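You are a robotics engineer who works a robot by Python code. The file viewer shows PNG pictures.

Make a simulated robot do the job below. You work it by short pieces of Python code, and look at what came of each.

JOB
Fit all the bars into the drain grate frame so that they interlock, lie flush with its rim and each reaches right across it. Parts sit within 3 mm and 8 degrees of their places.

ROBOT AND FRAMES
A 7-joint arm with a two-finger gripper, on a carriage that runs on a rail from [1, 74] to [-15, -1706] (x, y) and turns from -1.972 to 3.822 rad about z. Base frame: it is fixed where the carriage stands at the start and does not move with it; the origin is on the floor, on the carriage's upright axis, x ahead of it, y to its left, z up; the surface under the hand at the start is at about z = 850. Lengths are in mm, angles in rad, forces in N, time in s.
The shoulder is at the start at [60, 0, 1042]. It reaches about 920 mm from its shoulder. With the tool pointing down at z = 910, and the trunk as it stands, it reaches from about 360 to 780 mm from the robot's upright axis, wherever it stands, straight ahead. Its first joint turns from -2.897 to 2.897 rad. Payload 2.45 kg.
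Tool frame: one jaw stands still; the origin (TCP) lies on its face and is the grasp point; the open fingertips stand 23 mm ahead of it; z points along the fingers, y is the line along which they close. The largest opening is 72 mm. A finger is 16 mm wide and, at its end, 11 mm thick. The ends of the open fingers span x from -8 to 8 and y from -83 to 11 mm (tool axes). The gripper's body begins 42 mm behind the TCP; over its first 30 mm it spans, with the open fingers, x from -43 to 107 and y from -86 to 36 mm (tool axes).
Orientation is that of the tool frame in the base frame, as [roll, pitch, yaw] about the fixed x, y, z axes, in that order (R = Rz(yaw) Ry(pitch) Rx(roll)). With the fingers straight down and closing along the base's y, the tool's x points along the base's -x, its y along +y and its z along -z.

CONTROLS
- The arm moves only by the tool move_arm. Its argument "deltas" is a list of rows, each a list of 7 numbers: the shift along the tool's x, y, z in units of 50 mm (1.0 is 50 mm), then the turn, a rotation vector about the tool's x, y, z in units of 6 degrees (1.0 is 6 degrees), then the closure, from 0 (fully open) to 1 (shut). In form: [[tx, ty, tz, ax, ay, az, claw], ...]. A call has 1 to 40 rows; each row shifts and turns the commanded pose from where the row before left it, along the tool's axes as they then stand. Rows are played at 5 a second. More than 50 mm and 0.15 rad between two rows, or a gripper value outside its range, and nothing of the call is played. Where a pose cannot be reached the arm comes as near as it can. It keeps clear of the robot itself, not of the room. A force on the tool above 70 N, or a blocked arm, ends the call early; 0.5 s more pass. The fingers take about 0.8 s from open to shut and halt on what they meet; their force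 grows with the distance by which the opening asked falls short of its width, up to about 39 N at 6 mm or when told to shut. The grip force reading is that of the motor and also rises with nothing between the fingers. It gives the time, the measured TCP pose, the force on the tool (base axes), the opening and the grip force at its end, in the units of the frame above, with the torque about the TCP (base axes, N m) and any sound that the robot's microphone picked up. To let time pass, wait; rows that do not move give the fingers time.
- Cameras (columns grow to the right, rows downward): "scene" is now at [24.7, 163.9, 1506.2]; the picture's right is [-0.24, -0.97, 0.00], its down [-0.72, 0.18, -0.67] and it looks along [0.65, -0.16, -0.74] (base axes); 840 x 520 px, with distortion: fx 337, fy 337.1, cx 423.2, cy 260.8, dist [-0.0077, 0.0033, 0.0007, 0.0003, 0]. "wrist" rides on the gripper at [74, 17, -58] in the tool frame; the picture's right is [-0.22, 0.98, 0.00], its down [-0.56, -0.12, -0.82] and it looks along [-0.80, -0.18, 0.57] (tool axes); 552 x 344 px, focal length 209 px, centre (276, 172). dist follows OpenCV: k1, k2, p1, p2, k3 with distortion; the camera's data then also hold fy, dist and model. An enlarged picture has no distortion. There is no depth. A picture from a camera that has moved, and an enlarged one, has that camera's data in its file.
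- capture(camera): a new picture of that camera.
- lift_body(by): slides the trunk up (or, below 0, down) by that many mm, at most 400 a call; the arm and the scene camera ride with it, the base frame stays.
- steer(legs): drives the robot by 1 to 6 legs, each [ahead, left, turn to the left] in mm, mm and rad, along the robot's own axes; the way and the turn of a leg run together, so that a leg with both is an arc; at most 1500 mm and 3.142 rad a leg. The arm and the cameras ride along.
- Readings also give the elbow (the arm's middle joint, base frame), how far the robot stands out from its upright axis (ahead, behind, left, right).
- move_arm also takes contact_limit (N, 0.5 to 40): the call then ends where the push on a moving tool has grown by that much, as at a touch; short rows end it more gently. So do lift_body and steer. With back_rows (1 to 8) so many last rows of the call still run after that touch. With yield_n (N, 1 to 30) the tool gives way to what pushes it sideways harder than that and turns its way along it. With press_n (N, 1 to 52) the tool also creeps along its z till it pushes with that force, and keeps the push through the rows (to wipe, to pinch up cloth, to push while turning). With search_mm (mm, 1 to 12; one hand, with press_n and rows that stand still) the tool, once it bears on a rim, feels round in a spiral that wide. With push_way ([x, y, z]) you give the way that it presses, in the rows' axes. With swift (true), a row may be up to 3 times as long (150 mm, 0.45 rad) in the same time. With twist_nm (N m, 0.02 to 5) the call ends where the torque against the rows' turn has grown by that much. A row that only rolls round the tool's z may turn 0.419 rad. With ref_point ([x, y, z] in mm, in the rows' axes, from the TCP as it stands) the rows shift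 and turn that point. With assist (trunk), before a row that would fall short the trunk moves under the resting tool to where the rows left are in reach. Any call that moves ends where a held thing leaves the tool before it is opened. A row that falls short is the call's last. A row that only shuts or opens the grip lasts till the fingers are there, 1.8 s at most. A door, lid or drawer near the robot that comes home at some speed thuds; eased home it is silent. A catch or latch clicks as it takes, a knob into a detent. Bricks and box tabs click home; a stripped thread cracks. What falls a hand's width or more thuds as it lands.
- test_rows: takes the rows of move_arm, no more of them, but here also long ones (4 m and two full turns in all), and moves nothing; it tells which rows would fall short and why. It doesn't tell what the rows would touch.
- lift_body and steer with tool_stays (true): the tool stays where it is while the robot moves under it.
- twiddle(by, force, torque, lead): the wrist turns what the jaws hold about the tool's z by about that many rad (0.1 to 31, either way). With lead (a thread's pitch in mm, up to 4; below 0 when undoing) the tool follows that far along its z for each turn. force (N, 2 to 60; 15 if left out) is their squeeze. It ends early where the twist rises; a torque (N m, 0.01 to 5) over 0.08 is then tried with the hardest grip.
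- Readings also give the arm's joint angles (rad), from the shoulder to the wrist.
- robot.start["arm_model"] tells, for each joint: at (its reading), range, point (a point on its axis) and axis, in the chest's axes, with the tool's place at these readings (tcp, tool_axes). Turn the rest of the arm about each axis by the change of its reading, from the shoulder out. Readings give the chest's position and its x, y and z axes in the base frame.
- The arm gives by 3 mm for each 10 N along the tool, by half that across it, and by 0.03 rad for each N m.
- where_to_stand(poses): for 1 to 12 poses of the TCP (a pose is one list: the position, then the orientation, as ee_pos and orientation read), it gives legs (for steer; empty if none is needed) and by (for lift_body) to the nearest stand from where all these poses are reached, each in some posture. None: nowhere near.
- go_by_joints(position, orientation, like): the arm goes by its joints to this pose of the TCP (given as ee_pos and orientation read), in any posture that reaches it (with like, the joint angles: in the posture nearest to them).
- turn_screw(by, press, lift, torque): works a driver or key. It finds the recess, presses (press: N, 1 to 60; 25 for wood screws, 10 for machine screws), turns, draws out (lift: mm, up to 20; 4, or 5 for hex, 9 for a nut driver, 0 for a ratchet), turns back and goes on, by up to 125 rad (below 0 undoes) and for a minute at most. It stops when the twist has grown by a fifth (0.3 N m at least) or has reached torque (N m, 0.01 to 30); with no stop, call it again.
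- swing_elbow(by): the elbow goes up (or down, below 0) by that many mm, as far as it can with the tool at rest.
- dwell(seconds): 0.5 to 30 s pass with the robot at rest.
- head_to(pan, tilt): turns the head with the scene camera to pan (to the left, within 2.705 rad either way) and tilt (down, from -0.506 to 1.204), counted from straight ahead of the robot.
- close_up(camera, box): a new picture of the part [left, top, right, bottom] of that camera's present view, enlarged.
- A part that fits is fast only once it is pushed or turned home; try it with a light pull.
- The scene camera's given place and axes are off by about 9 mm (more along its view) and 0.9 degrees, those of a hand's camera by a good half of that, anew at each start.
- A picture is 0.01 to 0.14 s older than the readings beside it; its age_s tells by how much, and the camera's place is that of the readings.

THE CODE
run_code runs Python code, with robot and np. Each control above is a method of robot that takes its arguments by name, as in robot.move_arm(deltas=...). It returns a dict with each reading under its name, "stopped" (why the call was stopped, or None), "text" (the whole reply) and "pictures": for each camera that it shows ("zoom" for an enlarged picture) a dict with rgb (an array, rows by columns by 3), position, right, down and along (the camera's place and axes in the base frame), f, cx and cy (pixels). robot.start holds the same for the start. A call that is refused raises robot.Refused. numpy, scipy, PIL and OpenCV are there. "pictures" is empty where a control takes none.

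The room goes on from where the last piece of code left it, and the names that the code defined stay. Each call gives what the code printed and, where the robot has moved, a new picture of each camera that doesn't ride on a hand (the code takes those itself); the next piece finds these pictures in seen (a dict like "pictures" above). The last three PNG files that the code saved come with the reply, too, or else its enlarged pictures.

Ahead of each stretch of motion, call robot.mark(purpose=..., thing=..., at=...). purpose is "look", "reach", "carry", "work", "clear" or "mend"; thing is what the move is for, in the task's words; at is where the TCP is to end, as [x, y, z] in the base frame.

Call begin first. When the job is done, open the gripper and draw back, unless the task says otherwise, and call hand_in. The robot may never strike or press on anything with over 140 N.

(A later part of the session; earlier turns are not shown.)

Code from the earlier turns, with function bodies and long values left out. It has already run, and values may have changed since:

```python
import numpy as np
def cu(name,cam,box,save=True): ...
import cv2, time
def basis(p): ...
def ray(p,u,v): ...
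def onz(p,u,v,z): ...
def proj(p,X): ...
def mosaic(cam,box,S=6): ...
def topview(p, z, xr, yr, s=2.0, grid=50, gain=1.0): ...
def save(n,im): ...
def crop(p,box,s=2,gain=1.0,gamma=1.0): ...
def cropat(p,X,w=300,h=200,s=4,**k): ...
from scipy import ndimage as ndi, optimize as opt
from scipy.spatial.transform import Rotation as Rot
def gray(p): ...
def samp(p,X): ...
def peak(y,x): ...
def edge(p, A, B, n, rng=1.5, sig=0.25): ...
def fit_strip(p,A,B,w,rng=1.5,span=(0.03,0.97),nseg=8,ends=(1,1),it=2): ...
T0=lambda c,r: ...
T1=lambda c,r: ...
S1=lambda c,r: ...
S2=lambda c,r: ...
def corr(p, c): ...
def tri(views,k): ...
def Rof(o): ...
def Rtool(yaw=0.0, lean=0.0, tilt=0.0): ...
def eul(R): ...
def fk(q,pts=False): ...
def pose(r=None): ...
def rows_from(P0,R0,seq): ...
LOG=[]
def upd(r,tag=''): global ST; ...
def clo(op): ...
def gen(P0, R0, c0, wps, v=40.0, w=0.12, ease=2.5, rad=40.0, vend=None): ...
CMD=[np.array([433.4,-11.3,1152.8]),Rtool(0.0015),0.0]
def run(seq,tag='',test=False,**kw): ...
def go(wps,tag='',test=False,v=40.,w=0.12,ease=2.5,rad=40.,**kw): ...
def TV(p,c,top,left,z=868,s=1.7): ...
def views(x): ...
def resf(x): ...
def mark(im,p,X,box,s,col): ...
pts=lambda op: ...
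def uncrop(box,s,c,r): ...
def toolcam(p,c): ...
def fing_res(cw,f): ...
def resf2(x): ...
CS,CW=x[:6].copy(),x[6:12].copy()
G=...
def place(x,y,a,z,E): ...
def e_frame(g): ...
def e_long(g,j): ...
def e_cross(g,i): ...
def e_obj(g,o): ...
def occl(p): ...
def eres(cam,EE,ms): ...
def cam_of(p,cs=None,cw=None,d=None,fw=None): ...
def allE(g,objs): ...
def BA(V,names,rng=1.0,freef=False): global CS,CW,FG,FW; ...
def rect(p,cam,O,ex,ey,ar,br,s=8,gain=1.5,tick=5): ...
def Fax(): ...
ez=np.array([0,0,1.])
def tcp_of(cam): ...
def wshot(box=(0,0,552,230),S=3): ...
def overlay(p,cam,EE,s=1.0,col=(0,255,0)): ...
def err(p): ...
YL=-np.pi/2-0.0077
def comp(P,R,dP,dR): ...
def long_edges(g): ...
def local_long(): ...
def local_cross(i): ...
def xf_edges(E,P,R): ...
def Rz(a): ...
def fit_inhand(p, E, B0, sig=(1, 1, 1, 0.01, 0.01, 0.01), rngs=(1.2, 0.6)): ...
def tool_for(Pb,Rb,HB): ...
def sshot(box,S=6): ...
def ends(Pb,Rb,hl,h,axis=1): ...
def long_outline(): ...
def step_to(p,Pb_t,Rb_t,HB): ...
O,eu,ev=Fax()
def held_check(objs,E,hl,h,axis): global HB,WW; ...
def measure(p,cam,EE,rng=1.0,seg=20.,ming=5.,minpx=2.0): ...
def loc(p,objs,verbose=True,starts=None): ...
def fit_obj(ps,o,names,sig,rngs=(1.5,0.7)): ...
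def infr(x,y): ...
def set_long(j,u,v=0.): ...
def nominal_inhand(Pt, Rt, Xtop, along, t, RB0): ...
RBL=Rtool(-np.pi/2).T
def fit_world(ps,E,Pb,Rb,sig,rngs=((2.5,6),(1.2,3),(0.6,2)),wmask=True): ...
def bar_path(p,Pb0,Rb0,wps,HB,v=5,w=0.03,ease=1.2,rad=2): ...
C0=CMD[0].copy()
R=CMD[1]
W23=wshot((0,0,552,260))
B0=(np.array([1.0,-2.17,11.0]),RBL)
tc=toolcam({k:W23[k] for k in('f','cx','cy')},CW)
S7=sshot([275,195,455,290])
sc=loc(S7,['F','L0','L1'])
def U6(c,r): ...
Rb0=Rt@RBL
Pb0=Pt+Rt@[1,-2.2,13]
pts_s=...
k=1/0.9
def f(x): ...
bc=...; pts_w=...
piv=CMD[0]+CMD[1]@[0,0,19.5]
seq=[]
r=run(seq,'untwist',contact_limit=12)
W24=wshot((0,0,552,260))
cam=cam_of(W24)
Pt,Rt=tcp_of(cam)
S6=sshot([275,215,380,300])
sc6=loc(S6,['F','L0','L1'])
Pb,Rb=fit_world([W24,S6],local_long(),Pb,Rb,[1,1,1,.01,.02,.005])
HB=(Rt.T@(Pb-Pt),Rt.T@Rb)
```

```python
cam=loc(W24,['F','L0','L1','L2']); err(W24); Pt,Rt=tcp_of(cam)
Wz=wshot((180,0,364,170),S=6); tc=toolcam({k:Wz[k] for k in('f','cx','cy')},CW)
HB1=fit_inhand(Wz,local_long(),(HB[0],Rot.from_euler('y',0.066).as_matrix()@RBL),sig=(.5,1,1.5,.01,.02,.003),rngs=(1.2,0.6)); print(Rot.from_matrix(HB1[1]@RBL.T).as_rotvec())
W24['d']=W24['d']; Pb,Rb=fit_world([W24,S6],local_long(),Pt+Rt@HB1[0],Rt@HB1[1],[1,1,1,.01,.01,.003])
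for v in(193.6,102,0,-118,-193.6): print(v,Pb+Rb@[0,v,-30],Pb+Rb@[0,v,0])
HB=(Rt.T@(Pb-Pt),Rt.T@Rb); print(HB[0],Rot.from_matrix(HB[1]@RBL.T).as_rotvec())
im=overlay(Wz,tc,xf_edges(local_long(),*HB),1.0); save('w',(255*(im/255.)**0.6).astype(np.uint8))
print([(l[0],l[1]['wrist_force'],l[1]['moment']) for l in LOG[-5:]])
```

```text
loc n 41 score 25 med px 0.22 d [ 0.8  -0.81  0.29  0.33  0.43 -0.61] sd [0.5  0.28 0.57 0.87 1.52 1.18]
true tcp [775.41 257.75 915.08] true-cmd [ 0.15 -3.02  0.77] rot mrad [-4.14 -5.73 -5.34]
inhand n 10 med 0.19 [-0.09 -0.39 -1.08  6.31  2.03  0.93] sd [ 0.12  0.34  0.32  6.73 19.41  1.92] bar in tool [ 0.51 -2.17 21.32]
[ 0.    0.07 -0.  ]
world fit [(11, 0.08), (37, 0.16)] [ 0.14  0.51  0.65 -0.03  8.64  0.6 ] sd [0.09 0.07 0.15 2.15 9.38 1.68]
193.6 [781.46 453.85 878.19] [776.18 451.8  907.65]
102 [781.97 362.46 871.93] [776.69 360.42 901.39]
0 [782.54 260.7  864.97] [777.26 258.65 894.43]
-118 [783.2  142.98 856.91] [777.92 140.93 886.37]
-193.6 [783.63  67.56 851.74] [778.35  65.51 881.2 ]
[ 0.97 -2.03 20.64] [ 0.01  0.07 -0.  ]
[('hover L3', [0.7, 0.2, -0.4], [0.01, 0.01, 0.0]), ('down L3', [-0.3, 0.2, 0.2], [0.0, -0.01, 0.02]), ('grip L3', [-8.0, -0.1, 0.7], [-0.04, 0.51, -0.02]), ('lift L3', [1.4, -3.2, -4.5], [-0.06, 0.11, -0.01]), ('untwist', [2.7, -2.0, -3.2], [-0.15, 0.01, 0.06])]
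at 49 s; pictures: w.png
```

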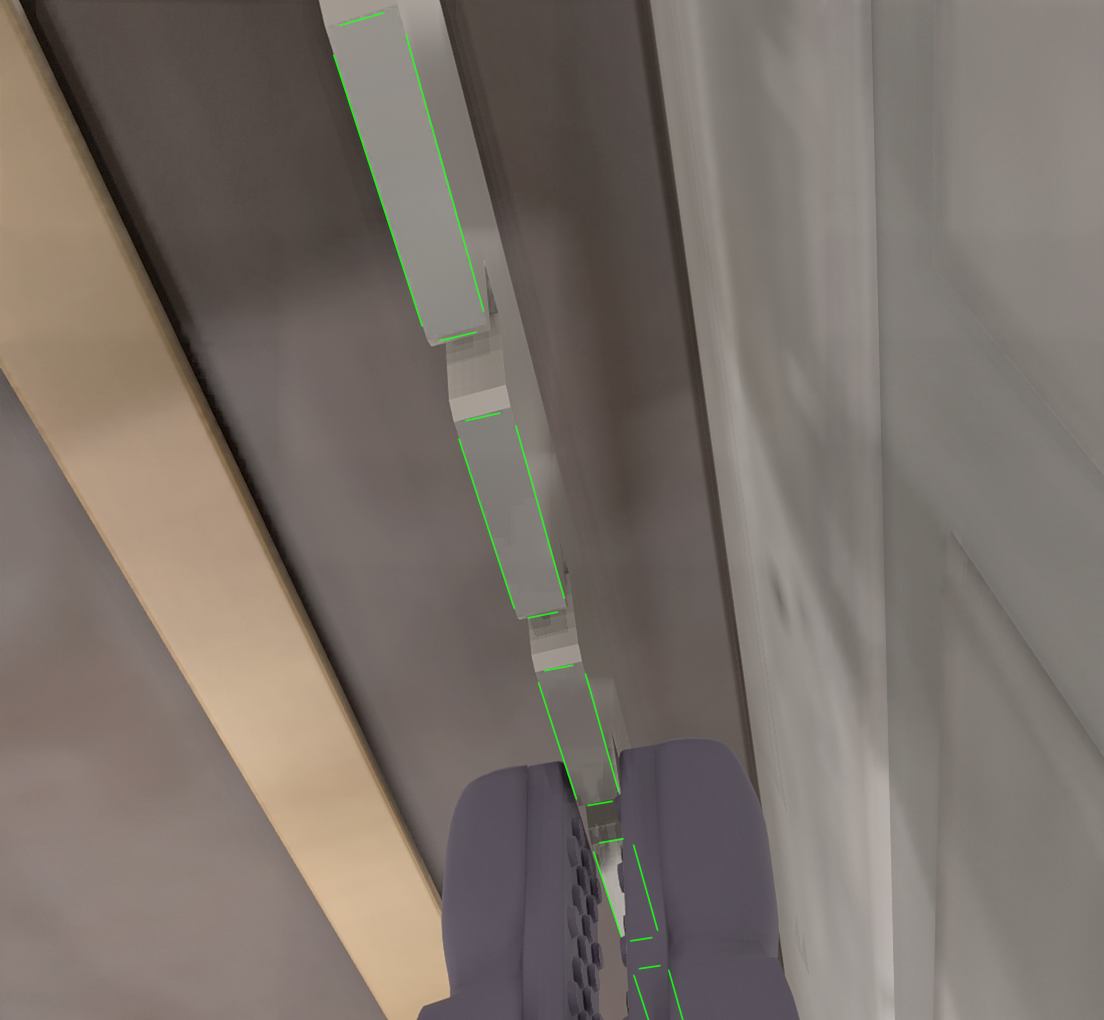

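```python
robot.mark(purpose='mend',thing='fourth long bar, back into the rack for a deeper grip',at=[777.5,259.5,904])
C0=CMD[0].copy(); R=CMD[1]
seq=gen(*CMD,[(C0+[2.0,1.5,-10],R,1.0),(C0+[2.3,1.5,-12],R,1.0)],v=3,ease=1,rad=0.5)
r=run(seq,'reseat L3',contact_limit=12); print(r['stands out'])
if r['stopped']: CMD[1]=R
W25=wshot((0,0,552,260)); cam=loc(W25,['F','L0','L1','L2']); err(W25); Pt,Rt=tcp_of(cam)
S6=sshot([275,215,380,300]); sc6=loc(S6,['F','L0','L1'])
Rb0=Rz(-0.0071)@Rot.from_euler('y',-0.11).as_matrix()
Pb,Rb=fit_world([W25,S6],local_long(),np.array([779,260.7,885.2]),Rb0,[1,2,1,.01,.01,.003])
for v in(193.6,102,0,-118,-193.6): print(v,Pb+Rb@[0,v,-30],Pb+Rb@[0,v,0])
HB=(Rt.T@(Pb-Pt),Rt.T@Rb); print(HB[0],Rot.from_matrix(HB[1]@RBL.T).as_rotvec())
save('w',overlay(W25,cam,xf_edges(local_long(),Pb,Rb),0.7)); save('c1',overlay(S6,sc6,xf_edges(np.concatenate([local_long(),*long_outline()]),Pb,Rb),2)[:600])
```

```text
reseat L3 t 50.4 pos [775.7, 258.9, 906.7] ori [2.962, 0.002, 1.561] F [-1.0, -4.3, 2.5] M [-0.11, 0.12, 0.06] op 4.0 ff 37.8 stop None
   rows 6 meas-cmd [-1.86 -3.38  4.39] rot mrad [-3.71  2.11 -5.75] q [-0.374, 1.201, -0.323, 0.726, -0.068, 1.262, 1.393]
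[799.0, 228.0, 298.0, 1987.0]
loc n 30 score 16 med px 0.24 d [ 0.36  0.63  0.7  -0.86  0.83  0.61] sd [0.53 0.28 0.6  0.94 1.61 1.25]
true tcp [776.9  259.75 907.14] true-cmd [-0.66 -2.53  4.82] rot mrad [-5.34  1.26 -5.83]
loc n 85 score 59 med px 0.13 d [ 0.39  2.2   0.23  0.79 -0.24  0.46] sd [0.78 0.66 0.51 0.78 0.98 0.37]
world fit [(12, 0.19), (40, 0.06)] [-0.23  0.12  1.68  3.8  -1.09 -0.39] sd [0.06 0.06 0.12 1.54 9.06 1.28]
193.6 [783.28 454.51 857.77] [779.96 454.42 887.59]
102 [782.64 362.91 857.42] [779.31 362.82 887.24]
0 [781.91 260.91 857.03] [778.59 260.82 886.85]
-118 [781.08 142.92 856.58] [777.75 142.83 886.4 ]
-193.6 [780.54  67.32 856.29] [777.22  67.23 886.11]
[ 1.16 -1.99 20.26] [ 0.07  0.01 -0.  ]
at 50 s; pictures: scene, w.png, c1.png
```

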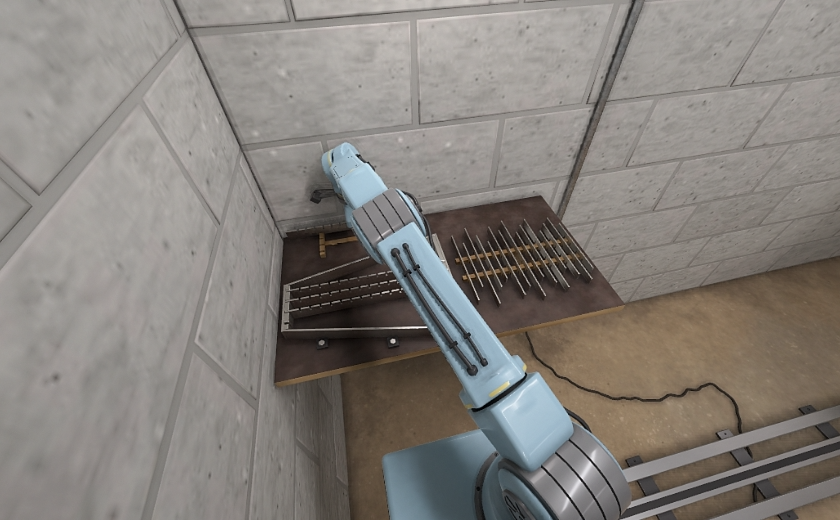

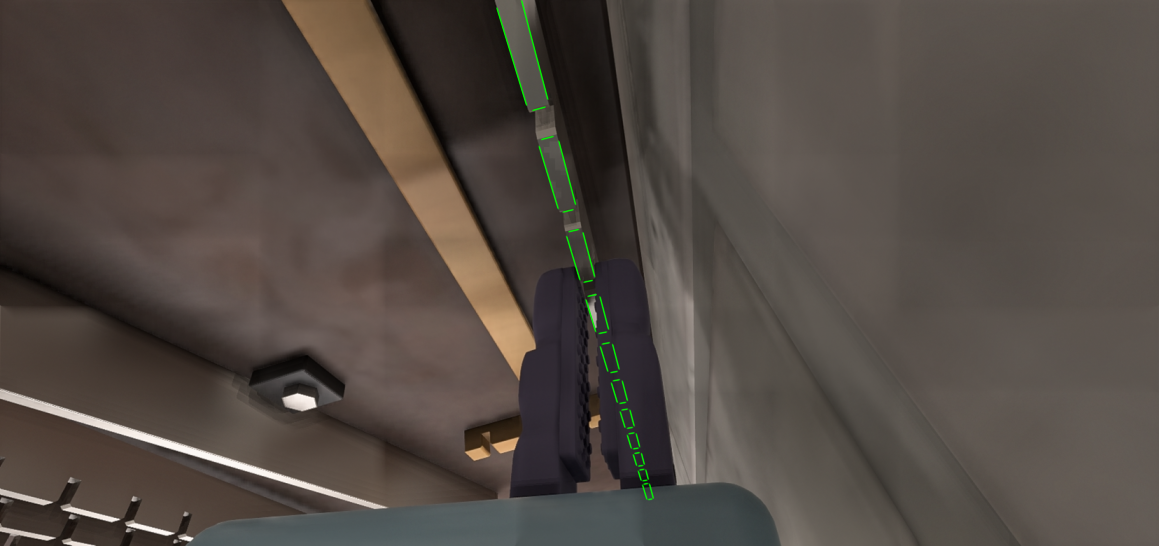

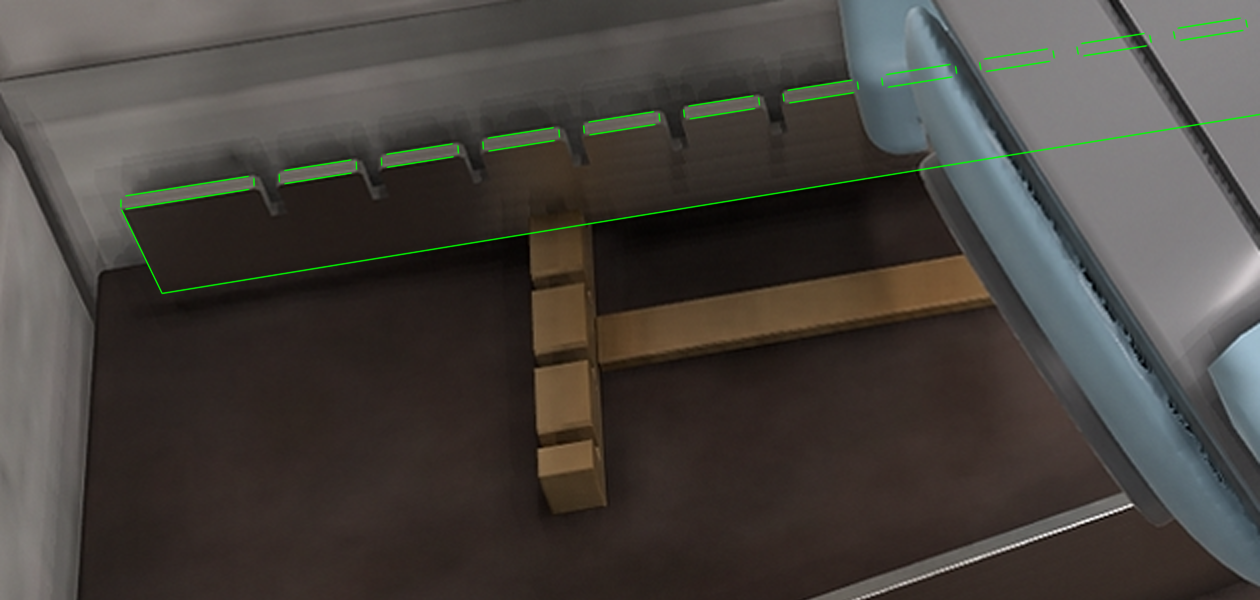

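```python
th=np.radians(11); RT=Rtool(YL,0,-th); zt=RT[:,2]; yt=RT[:,1]
Etop=np.array([781.0,260.6,885.5]); Pg=Etop+0.2*yt-13.5*zt; print(Pg)
dPe=np.array([-0.3,-2.3,2.8]); dRe=np.array([-3.5,0,-6])*1e-3
Pc,R=comp(Pg,RT,dPe,dRe); print(Pc-CMD[0])
r=run([(CMD[0]+[0,0,0.5],CMD[1],clo(9))],'open L3')
seq=gen(*CMD,[(Pc,R,clo(9))],v=3,ease=1)
r=run(seq,'deeper L3',contact_limit=6); print(r['stands out'])
W26=wshot((0,0,552,260)); cam=loc(W26,['F','L0','L1','L2']); err(W26); Pt,Rt=tcp_of(cam)
S6=sshot([275,215,380,300]); sc6=loc(S6,['F','L0','L1'])
Pb,Rb=fit_world([W26,S6],local_long(),np.array([779,260.8,885.2]),Rb0,[1,2,1,.01,.01,.003])
for v in(193.6,0,-193.6): print(v,Pb+Rb@[0,v,-30],Pb+Rb@[0,v,0])
HB=(Rt.T@(Pb-Pt),Rt.T@Rb); print(HB[0],Rot.from_matrix(HB[1]@RBL.T).as_rotvec())
save('w',overlay(W26,cam,xf_edges(local_long(),Pb,Rb),0.7))
```

```text
[778.62 260.62 898.79]
[ 1.36  0.64 -6.32]
open L3 t 51.6 pos [777.8, 260.1, 905.1] ori [2.957, -0.005, 1.563] F [3.4, -1.2, 2.4] M [-0.01, -0.07, 0.0] op 8.1 ff 0.1 stop None
   rows 1 meas-cmd [ 0.24 -2.18  2.29] rot mrad [ 3.26 -2.93 -3.76] q [-0.372, 1.203, -0.319, 0.726, -0.059, 1.251, 1.395]
deeper L3 t 52.8 pos [776.5, 260.1, 903.6] ori [2.949, -0.005, 1.564] F [3.8, 0.0, 0.3] M [-0.02, -0.07, 0.0] op 8.1 ff 0.1 stop stopped in row 3: the force on the tool changed by as much as was asked; the commanded pose now lies on the row's line, as far along as the tool got
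time: 52.8
ee_pos: [776.5, 260.1, 903.6]
orientation: [2.949, -0.005, 1.564]
wrist_force: [3.8, 0.0, 0.3]
moment: [-0.02, -0.07, 0.0]
opening: 8.1
finger_force: 0.1
joint angles: [-0.375, 1.197, -0.319, 0.744, -0.054, 1.227, 1.4]
elbow: [427.7, 204.0, 1154.4]
joints allow a turn about the tool's z of: [1.92, -4.712]
trunk travel left (down, up): [-523.0, 67.0]
robot x, y, heading: [1.7, 69.2, 0.001]
stands out: [799.0, 228.0, 299.0, 1987.0]
chest position: [1.0, 70.1, 1040.0]
chest axes: [[1.0, -0.0017, -0.0002], [0.0017, 1.0, 0.0], [0.0002, 0.0, 1.0]]
head pan, tilt: [-0.239, 0.84]
stopped in row 3: the force on the tool changed by as much as was asked; the commanded pose now lies on the row's line, as far along as the tool got
   rows 4 meas-cmd [-2.42 -2.82  7.61] rot mrad [ 1.5  -0.63 -5.1 ] q [-0.375, 1.197, -0.319, 0.744, -0.054, 1.227, 1.4]
[799.0, 228.0, 299.0, 1987.0]
loc n 20 score 9 med px 0.33 d [-0.73 -0.11 -0.11  0.27 -0.01  1.01] sd [0.57 0.31 0.65 1.14 1.7  1.41]
true tcp [777.33 261.52 904.15] true-cmd [0.83 1.42 0.55] rot mrad [-0.54  0.    0.77]
loc n 84 score 61 med px 0.14 d [ 0.04  2.03  0.55  0.53 -0.28  0.14] sd [0.77 0.66 0.51 0.78 0.97 0.37]
world fit [(13, 0.19), (39, 0.05)] [-0.12  0.05  0.91  1.29  2.97  0.46] sd [0.05 0.06 0.12 1.41 9.07 1.13]
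193.6 [783.25 454.47 856.5 ] [780.04 454.45 886.33]
0 [781.99 260.87 856.26] [778.79 260.86 886.09]
-193.6 [780.73  67.28 856.02] [777.53  67.26 885.85]
[-0.74 -2.02 18.01] [ 0.09 -0.   -0.  ]
at 53 s; pictures: scene, w.png
```

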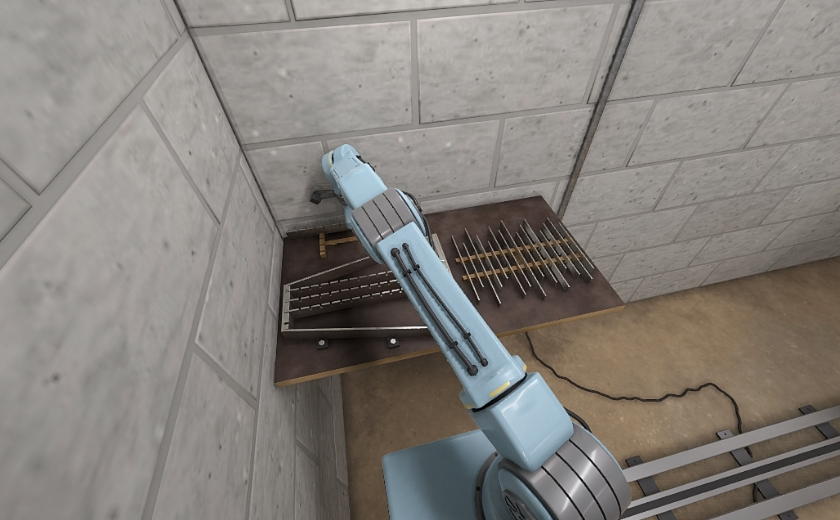

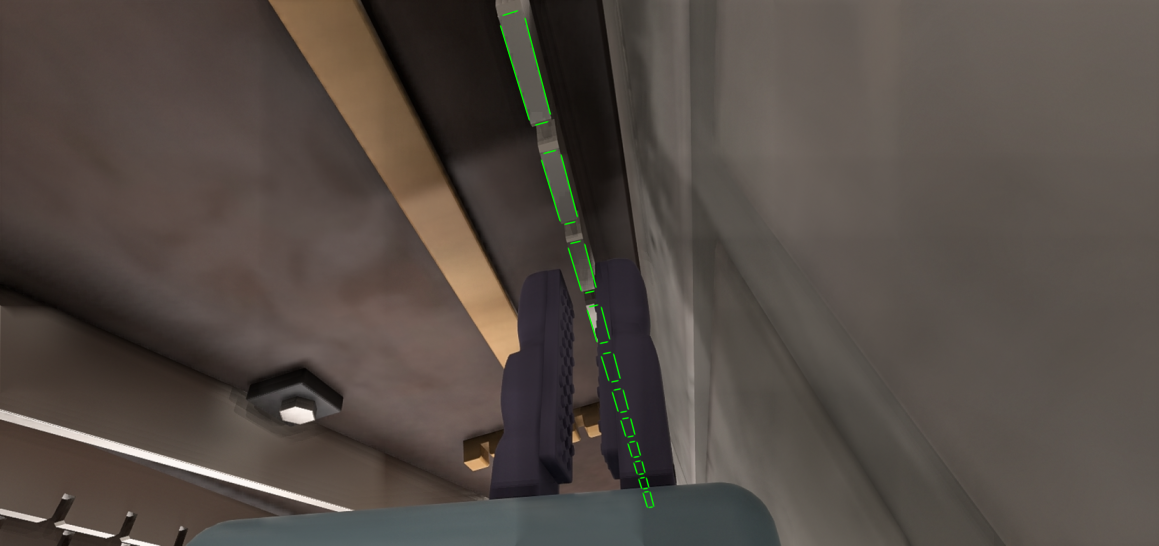

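```python
CMD[1]=R; C0=CMD[0].copy()
seq=[(C0+[1.8,0,0],R,clo(9)),(C0+[2.3,-0.2,-2.5],R,clo(9)),(C0+[2.8,-0.4,-5.2],R,clo(9))]
r=run(seq,'deeper L3',contact_limit=9); print(r['stands out'])
if r['stopped'] is None:
    r=run([(CMD[0],R,1.0)],'regrip L3'); print(r['stands out'])
def l3look(Pb,Rb,name):
    W=wshot((0,0,552,260)); cam=loc(W,['F','L0','L1','L2']); err(W); Pt,Rt=tcp_of(cam)
    S6=sshot([275,215,380,300]); sc6=loc(S6,['F','L0','L1'])
    Pb,Rb=fit_world([W,S6],local_long(),Pb,Rb,[1.5,2,2,.015,.02,.005])
    for v in(193.6,102,0,-118,-193.6): print(v,Pb+Rb@[0,v,-30],Pb+Rb@[0,v,0])
    HB=(Rt.T@(Pb-Pt),Rt.T@Rb); print(HB[0],Rot.from_matrix(HB[1]@RBL.T).as_rotvec())
    save('w',overlay(W,cam,xf_edges(local_long(),Pb,Rb),0.7)); save('c1',overlay(S6,sc6,xf_edges(np.concatenate([local_long(),*long_outline()]),Pb,Rb),2)[:600])
    return W,Pb,Rb,HB
W27,Pb,Rb,HB=l3look(Pb,Rb,'')
```

```text
deeper L3 t 53.7 pos [777.8, 261.4, 898.5] ori [2.95, -0.004, 1.562] F [0.6, 0.3, -0.6] M [0.0, 0.0, -0.03] op 8.1 ff 0.0 stop None
   rows 3 meas-cmd [-1.5  1.7  0.1] rot mrad [ 0.5   0.37 -7.09] q [-0.372, 1.211, -0.318, 0.724, -0.054, 1.236, 1.398]
[801.0, 228.0, 299.0, 1987.0]
regrip L3 t 54.5 pos [778.0, 260.7, 897.8] ori [2.964, -0.005, 1.562] F [0.4, 1.2, -0.4] M [0.05, 0.3, 0.01] op 4.5 ff 37.3 stop None
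   rows 1 meas-cmd [-1.3  1.  -0.6] rot mrad [ 1.58 14.37 -7.04] q [-0.37, 1.216, -0.318, 0.714, -0.059, 1.255, 1.393]
[801.0, 228.0, 299.0, 1987.0]
loc n 15 score 7 med px 0.19 d [ 0.36  0.35  0.46 -0.99  0.65  0.24] sd [0.7  0.46 0.79 1.25 1.87 1.65]
true tcp [778.04 261.55 898.78] true-cmd [-1.26  1.85  0.38] rot mrad [ 0.89 13.27 -4.68]
loc n 92 score 66 med px 0.13 d [ 0.16  2.16  0.52  0.68 -0.45  0.12] sd [0.75 0.66 0.51 0.78 0.96 0.37]
world fit [(11, 0.26), (39, 0.04)] [-0.41  0.02  0.02 -0.41 -1.07 -0.4 ] sd [ 0.07  0.06  0.12  1.77 14.5   1.54]
193.6 [782.96 454.47 856.41] [779.72 454.47 886.24]
102 [782.32 362.88 856.33] [779.08 362.87 886.16]
0 [781.61 260.88 856.24] [778.38 260.87 886.07]
-118 [780.79 142.88 856.14] [777.56 142.88 885.97]
-193.6 [780.27  67.28 856.08] [777.03  67.28 885.9 ]
[-0.73 -1.93 12.57] [ 0.07 -0.    0.  ]
at 55 s; pictures: scene, w.png, c1.png
```

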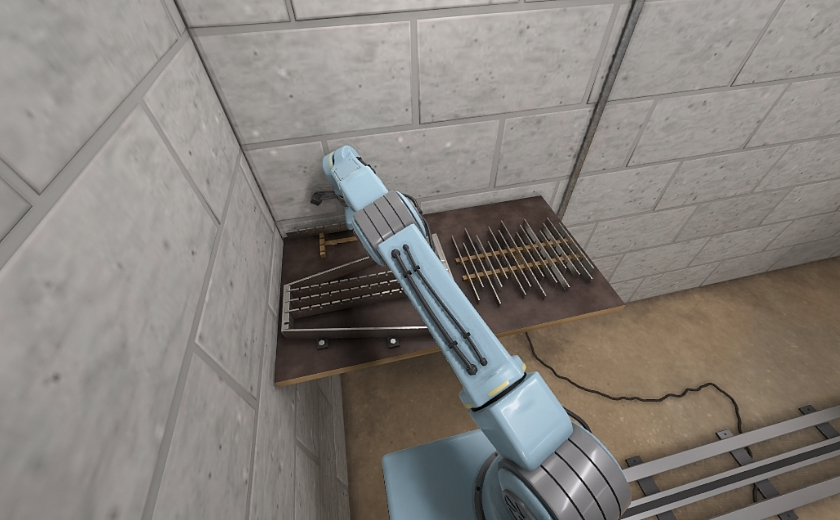

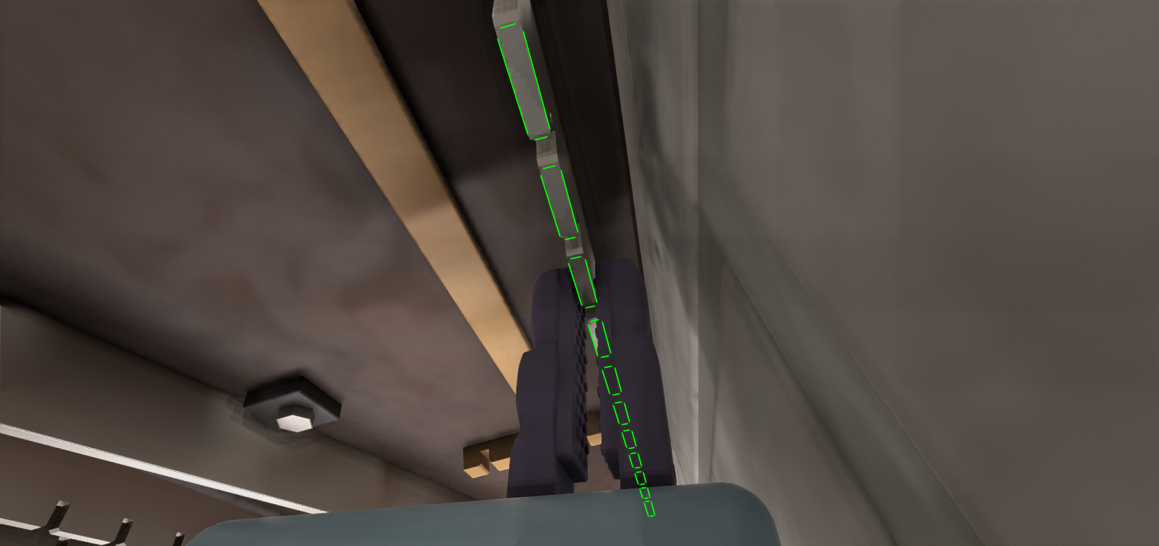

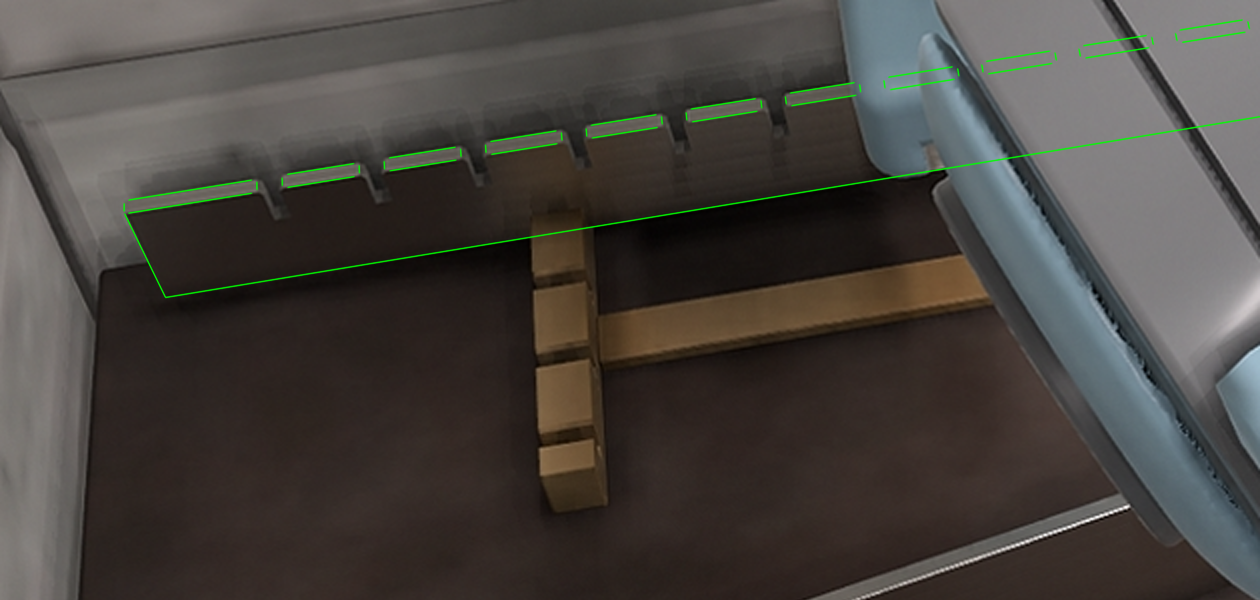

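```python
robot.mark(purpose='carry',thing='fourth long bar into the near slots',at=[481.7,254.8,897.7])
C0=CMD[0].copy(); R=CMD[1]; R2=R@Rot.from_euler('x',-0.012).as_matrix(); d=R@[0,0,15]-R2@[0,0,15]
seq=[(C0+d+[4.2,0,0.5],R2,1.0),(C0+d+[4.2,0,3],R2,1.0),(C0+d+[4.0,0,6.5],R2,1.0)]
r=run(seq,'ease L3',contact_limit=22); print(r['stands out'])
W28,Pb,Rb,HB=l3look(Pb+[0,0,3],Rb,'')
```

```text
ease L3 t 55.4 pos [779.0, 261.9, 897.7] ori [2.971, -0.002, 1.564] F [-10.1, -1.4, -9.2] M [-0.06, 0.51, -0.03] op 4.5 ff 37.8 stop None
   rows 3 meas-cmd [-4.12  2.2  -7.16] rot mrad [-1.36 33.38 -5.  ] q [-0.367, 1.225, -0.319, 0.691, -0.066, 1.279, 1.386]
[802.0, 228.0, 299.0, 1987.0]
loc n 19 score 9 med px 0.33 d [-0.24  0.87  0.45  0.44  0.55 -0.06] sd [0.6  0.31 0.67 1.1  1.71 1.4 ]
true tcp [779.21 261.92 899.15] true-cmd [-3.91  2.22 -5.71] rot mrad [-2.22 31.78 -3.76]
loc n 93 score 64 med px 0.14 d [ 0.24  2.23  0.32  0.58 -0.48  0.03] sd [0.75 0.67 0.55 0.78 0.96 0.37]
world fit [(9, 0.12), (39, 0.04)] [ 0.67  0.06 -3.53  0.39  6.98  0.76] sd [ 0.1   0.06  0.13  2.13 14.49  2.02]
193.6 [783.64 454.55 856.01] [780.62 454.53 885.86]
102 [783.08 362.95 855.91] [780.05 362.93 885.75]
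0 [782.45 260.95 855.79] [779.42 260.93 885.63]
-118 [781.73 142.95 855.65] [778.7  142.93 885.49]
-193.6 [781.26  67.35 855.56] [778.23  67.34 885.4 ]
[-1.   -2.1  13.36] [ 0.07 -0.    0.  ]
at 55 s; pictures: scene, w.png, c1.png
```

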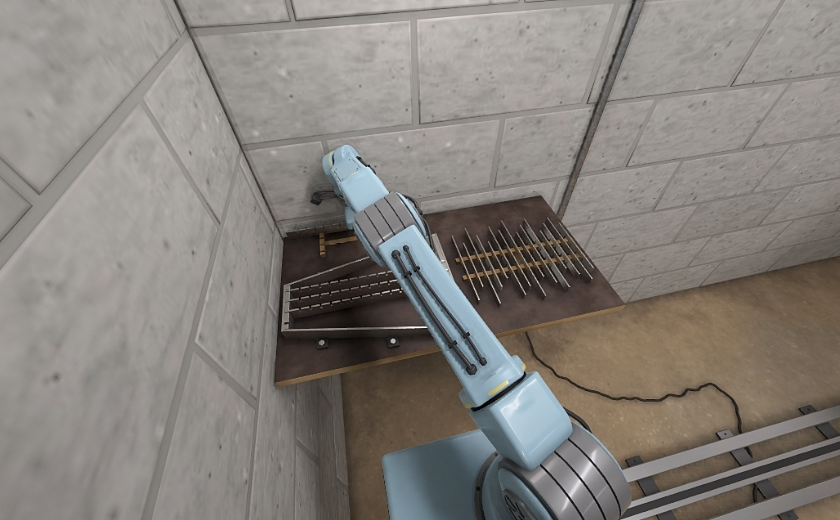

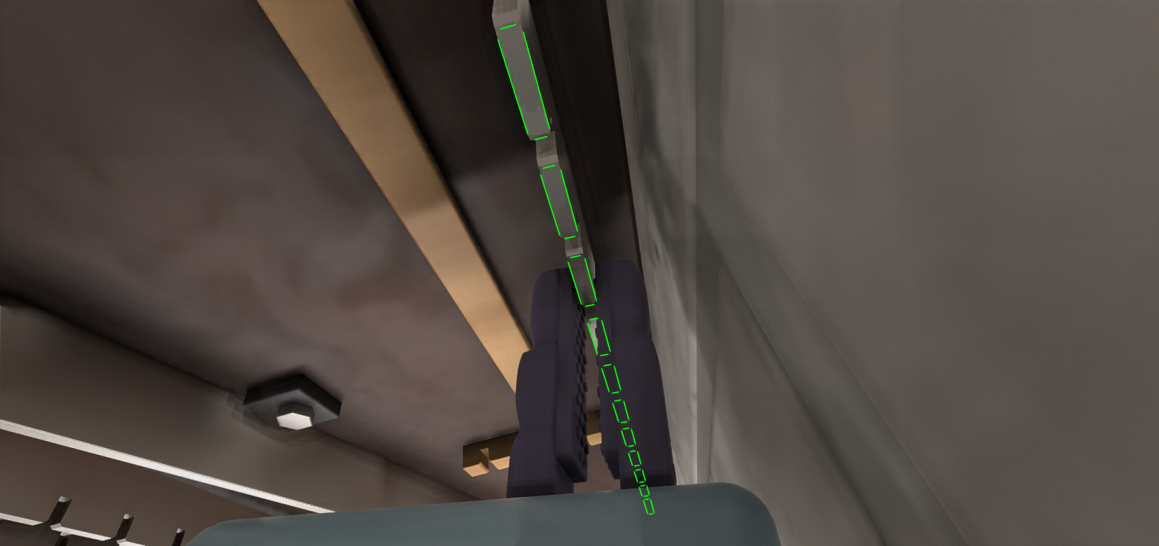

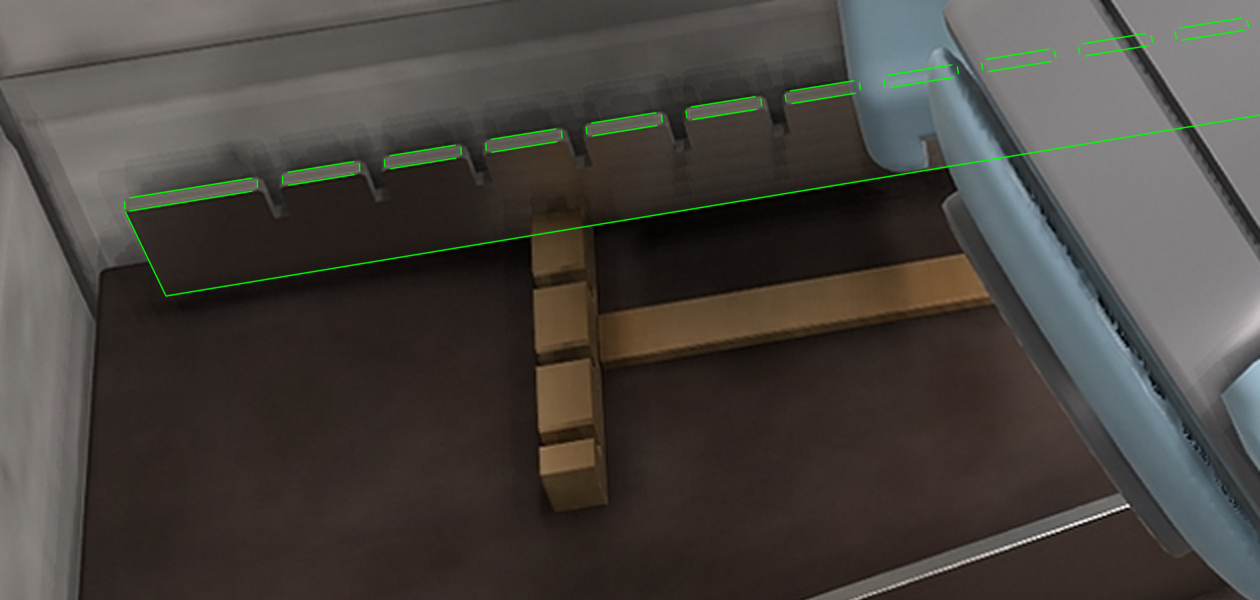

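```python
C0=CMD[0].copy(); R=CMD[1]; R2=R@Rot.from_euler('x',-0.012).as_matrix(); d=R@[0,0,15]-R2@[0,0,15]
seq=[(C0+d+[0,0,3],R2,1.0),(C0+d+[-0.2,0,6],R2,1.0)]
r=run(seq,'ease L3 b',contact_limit=15); print(r['stands out'])
W29,Pb,Rb,HB=l3look(Pb+[0,0,r['ee_pos'][2]-897.7],Rb,'')
```

```text
ease L3 b t 56.3 pos [783.0, 260.4, 909.4] ori [2.931, -0.006, 1.569] F [-1.9, -0.9, -3.2] M [0.06, -0.13, 0.11] op 4.2 ff 37.4 stop None
   rows 2 meas-cmd [ 0.25  0.7  -1.43] rot mrad [ 2.51  5.37 -0.07] q [-0.372, 1.197, -0.319, 0.726, -0.054, 1.223, 1.396]
[802.0, 228.0, 298.0, 1987.0]
loc n 22 score 11 med px 0.26 d [ 0.3  -0.43  0.41  0.04  0.69  0.43] sd [0.57 0.32 0.65 1.03 1.7  1.38]
true tcp [781.91 260.37 908.94] true-cmd [-0.83  0.67 -1.89] rot mrad [3.32 5.35 0.33]
loc n 89 score 65 med px 0.11 d [ 0.11  1.97  0.58  0.72 -0.24  0.35] sd [0.75 0.66 0.5  0.78 0.96 0.37]
world fit [(2, 0.57), (39, 0.19)] [  2.11  -0.45   0.23  -3.7  -42.24  -1.18] sd [ 0.32  0.06  0.31  3.33 16.06  3.2 ]
193.6 [787.28 453.96 867.63] [783.   454.06 897.32]
102 [786.57 362.36 867.84] [782.29 362.46 897.53]
0 [785.78 260.36 868.08] [781.49 260.47 897.77]
-118 [784.86 142.37 868.36] [780.58 142.47 898.05]
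-193.6 [784.28  66.77 868.53] [779.99  66.87 898.23]
[ 0.02 -2.74 10.83] [ 0.07 -0.01  0.  ]
at 56 s; pictures: scene, w.png, c1.png
```

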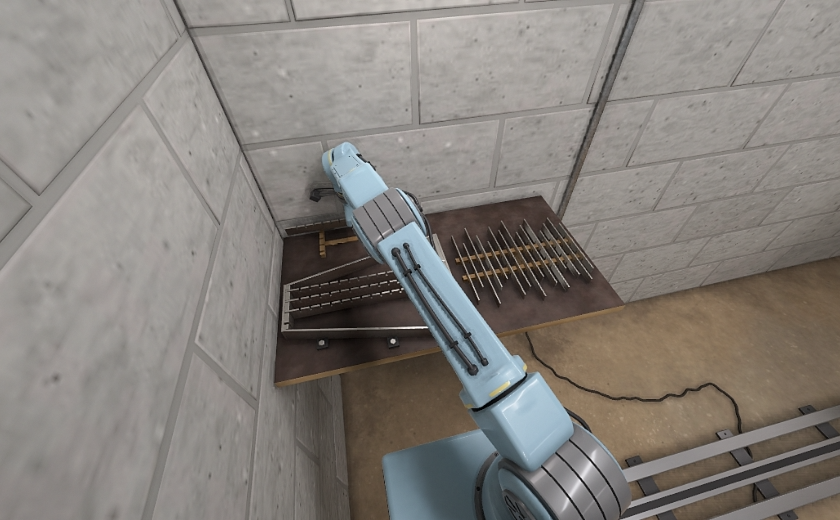

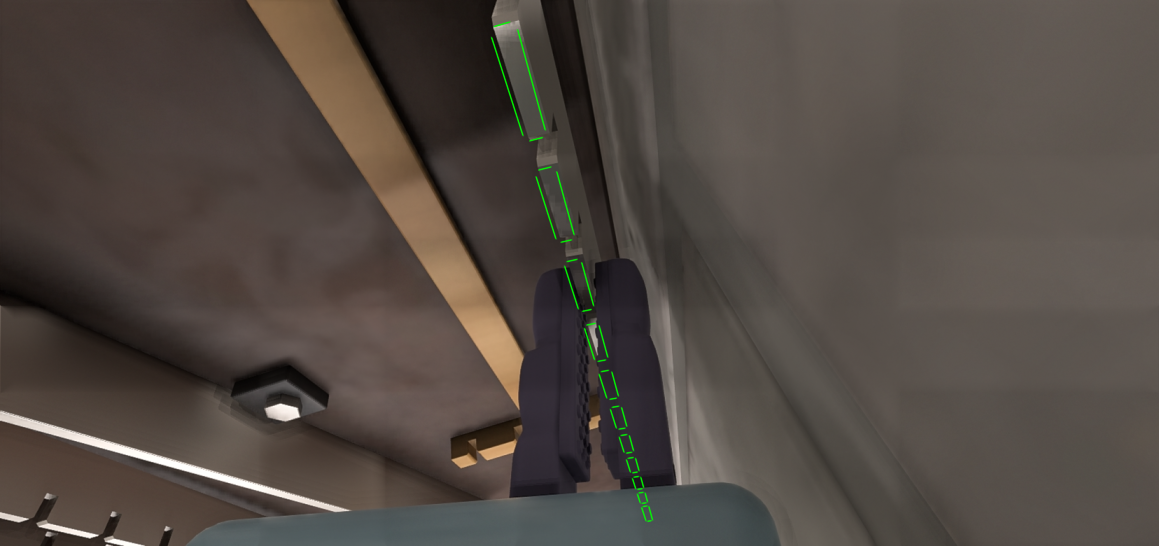

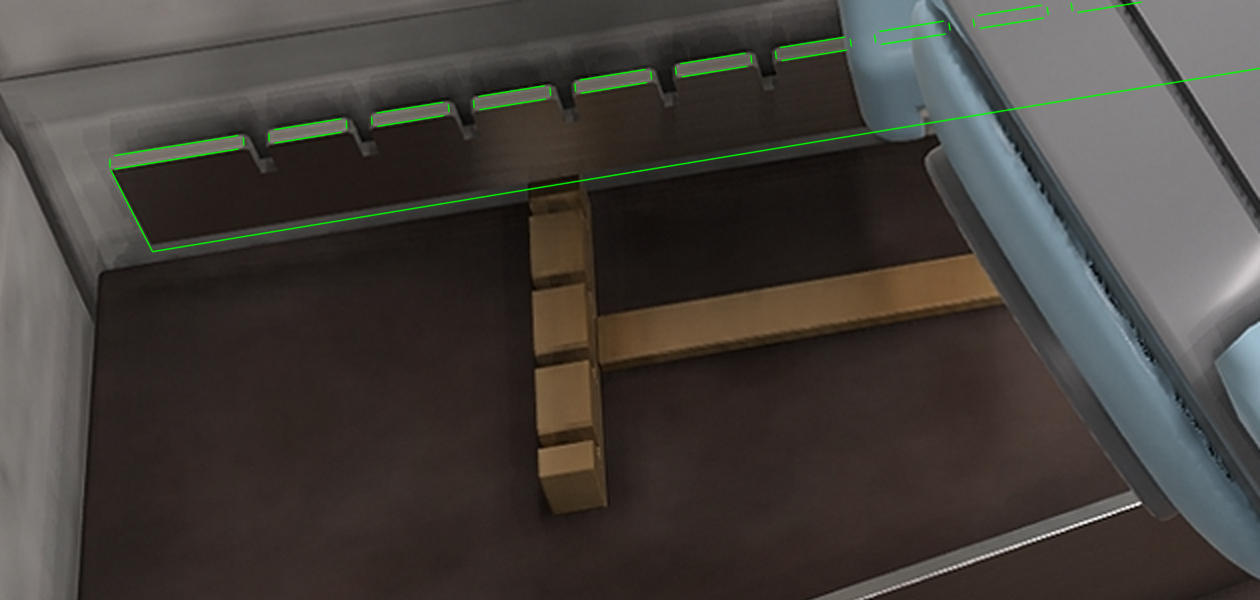

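```python
HB=fit_inhand(W29,local_long(),(np.array([-0.8,-2.17,12.6]),RBL),sig=(.3,1,1,.006,.003,.002),rngs=(1.5,0.7))
Pg,Rg=tool_for(O-eu*45+ez*37,Rz(G['fa']),HB)
P,R=comp(Pg,Rg,np.array([-1.0,2.5,1.0]),np.array([-2,1,-3])*1e-3)
C0=CMD[0].copy()
r=go([(C0+[-22,0,42],CMD[1],1.0,20,18),(P+ez*14,R,1.0,12,36),(P,R,1.0,0,14)],'carry L3')
cam,Pb,Rb=held_check(['F','L0','L1','L2'],local_long(),193.6,30,1); W30=WW
S5=sshot([270,255,410,340]); sc=loc(S5,['F'])
Pb,Rb=fit_world([WW,S5],local_long(),Pb,Rb,[.3,.5,.5,.01,.002,.001]); ends(Pb,Rb,193.6,30)
Pt,Rt=tcp_of(cam); HB=(Rt.T@(Pb-Pt),Rt.T@Rb); print(HB[0])
save('w',overlay(WW,cam,np.concatenate([allE(G,WW['objs']),xf_edges(local_long(),Pb,Rb)]),0.7))
EB=xf_edges(np.concatenate([local_long(),*long_outline()]),Pb,Rb)
save('c1',overlay(S5,sc,np.concatenate([e_frame(G),EB]),3)[750:1450,100:1600])
```

```text
inhand n 9 med 0.23 [ 0.13  0.27 -0.02  0.1  -0.08  0.2 ] sd [0.12 0.26 0.32 5.47 3.   1.7 ] bar in tool [-0.53 -2.04 12.62]
carry L3 t 59.4 pos [482.9, 255.2, 936.5] ori [-3.134, -0.002, 1.563] F [0.4, -0.4, -4.4] M [-0.02, -0.04, -0.01] op 4.2 ff 37.0 stop None
   rows 14 meas-cmd [0.3  2.37 2.74] rot mrad [ 0.15  8.5  -2.96] q [-0.649, 0.578, -0.312, 1.984, 0.11, 0.73, 1.529]
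loc n 194 score 122 med px 0.21 d [-0.54 -0.21  0.39  1.66  1.68  1.52] sd [0.05 0.06 0.05 0.29 0.24 0.31]
true tcp [483.26 256.21 936.83] true-cmd [0.66 3.38 3.07] rot mrad [ 0.52  7.01 -2.56]
inhand n 7 med 0.12 [-0.03  0.18 -0.13 -0.92 -0.04 -0.27] sd [0.1  0.19 0.28 4.7  3.   1.69] bar in tool [-0.35 -2.07 12.75]
bottom ends in frame axes [[-43.66, 194.75, 9.25], [-43.63, 1.15, 8.94], [-43.6, -192.45, 8.64]] rot [1.56 5.98 0.17]
loc n 57 score 43 med px 0.16 d [ 0.08  0.76 -0.21 -0.55  0.04 -0.34] sd [0.79 0.71 0.66 0.83 0.94 0.41]
world fit [(6, 0.05), (54, 0.04)] [-0.02 -0.4  -0.08 -3.07  0.03  0.48] sd [0.06 0.05 0.08 1.18 1.99 0.86]
bottom ends in frame axes [[-43.78, 194.26, 8.57], [-43.66, 0.66, 8.86], [-43.53, -192.94, 9.15]] rot [-1.51  6.    0.66]
[-0.75 -2.09 12.84]
at 59 s; pictures: scene, w.png, c1.png
```

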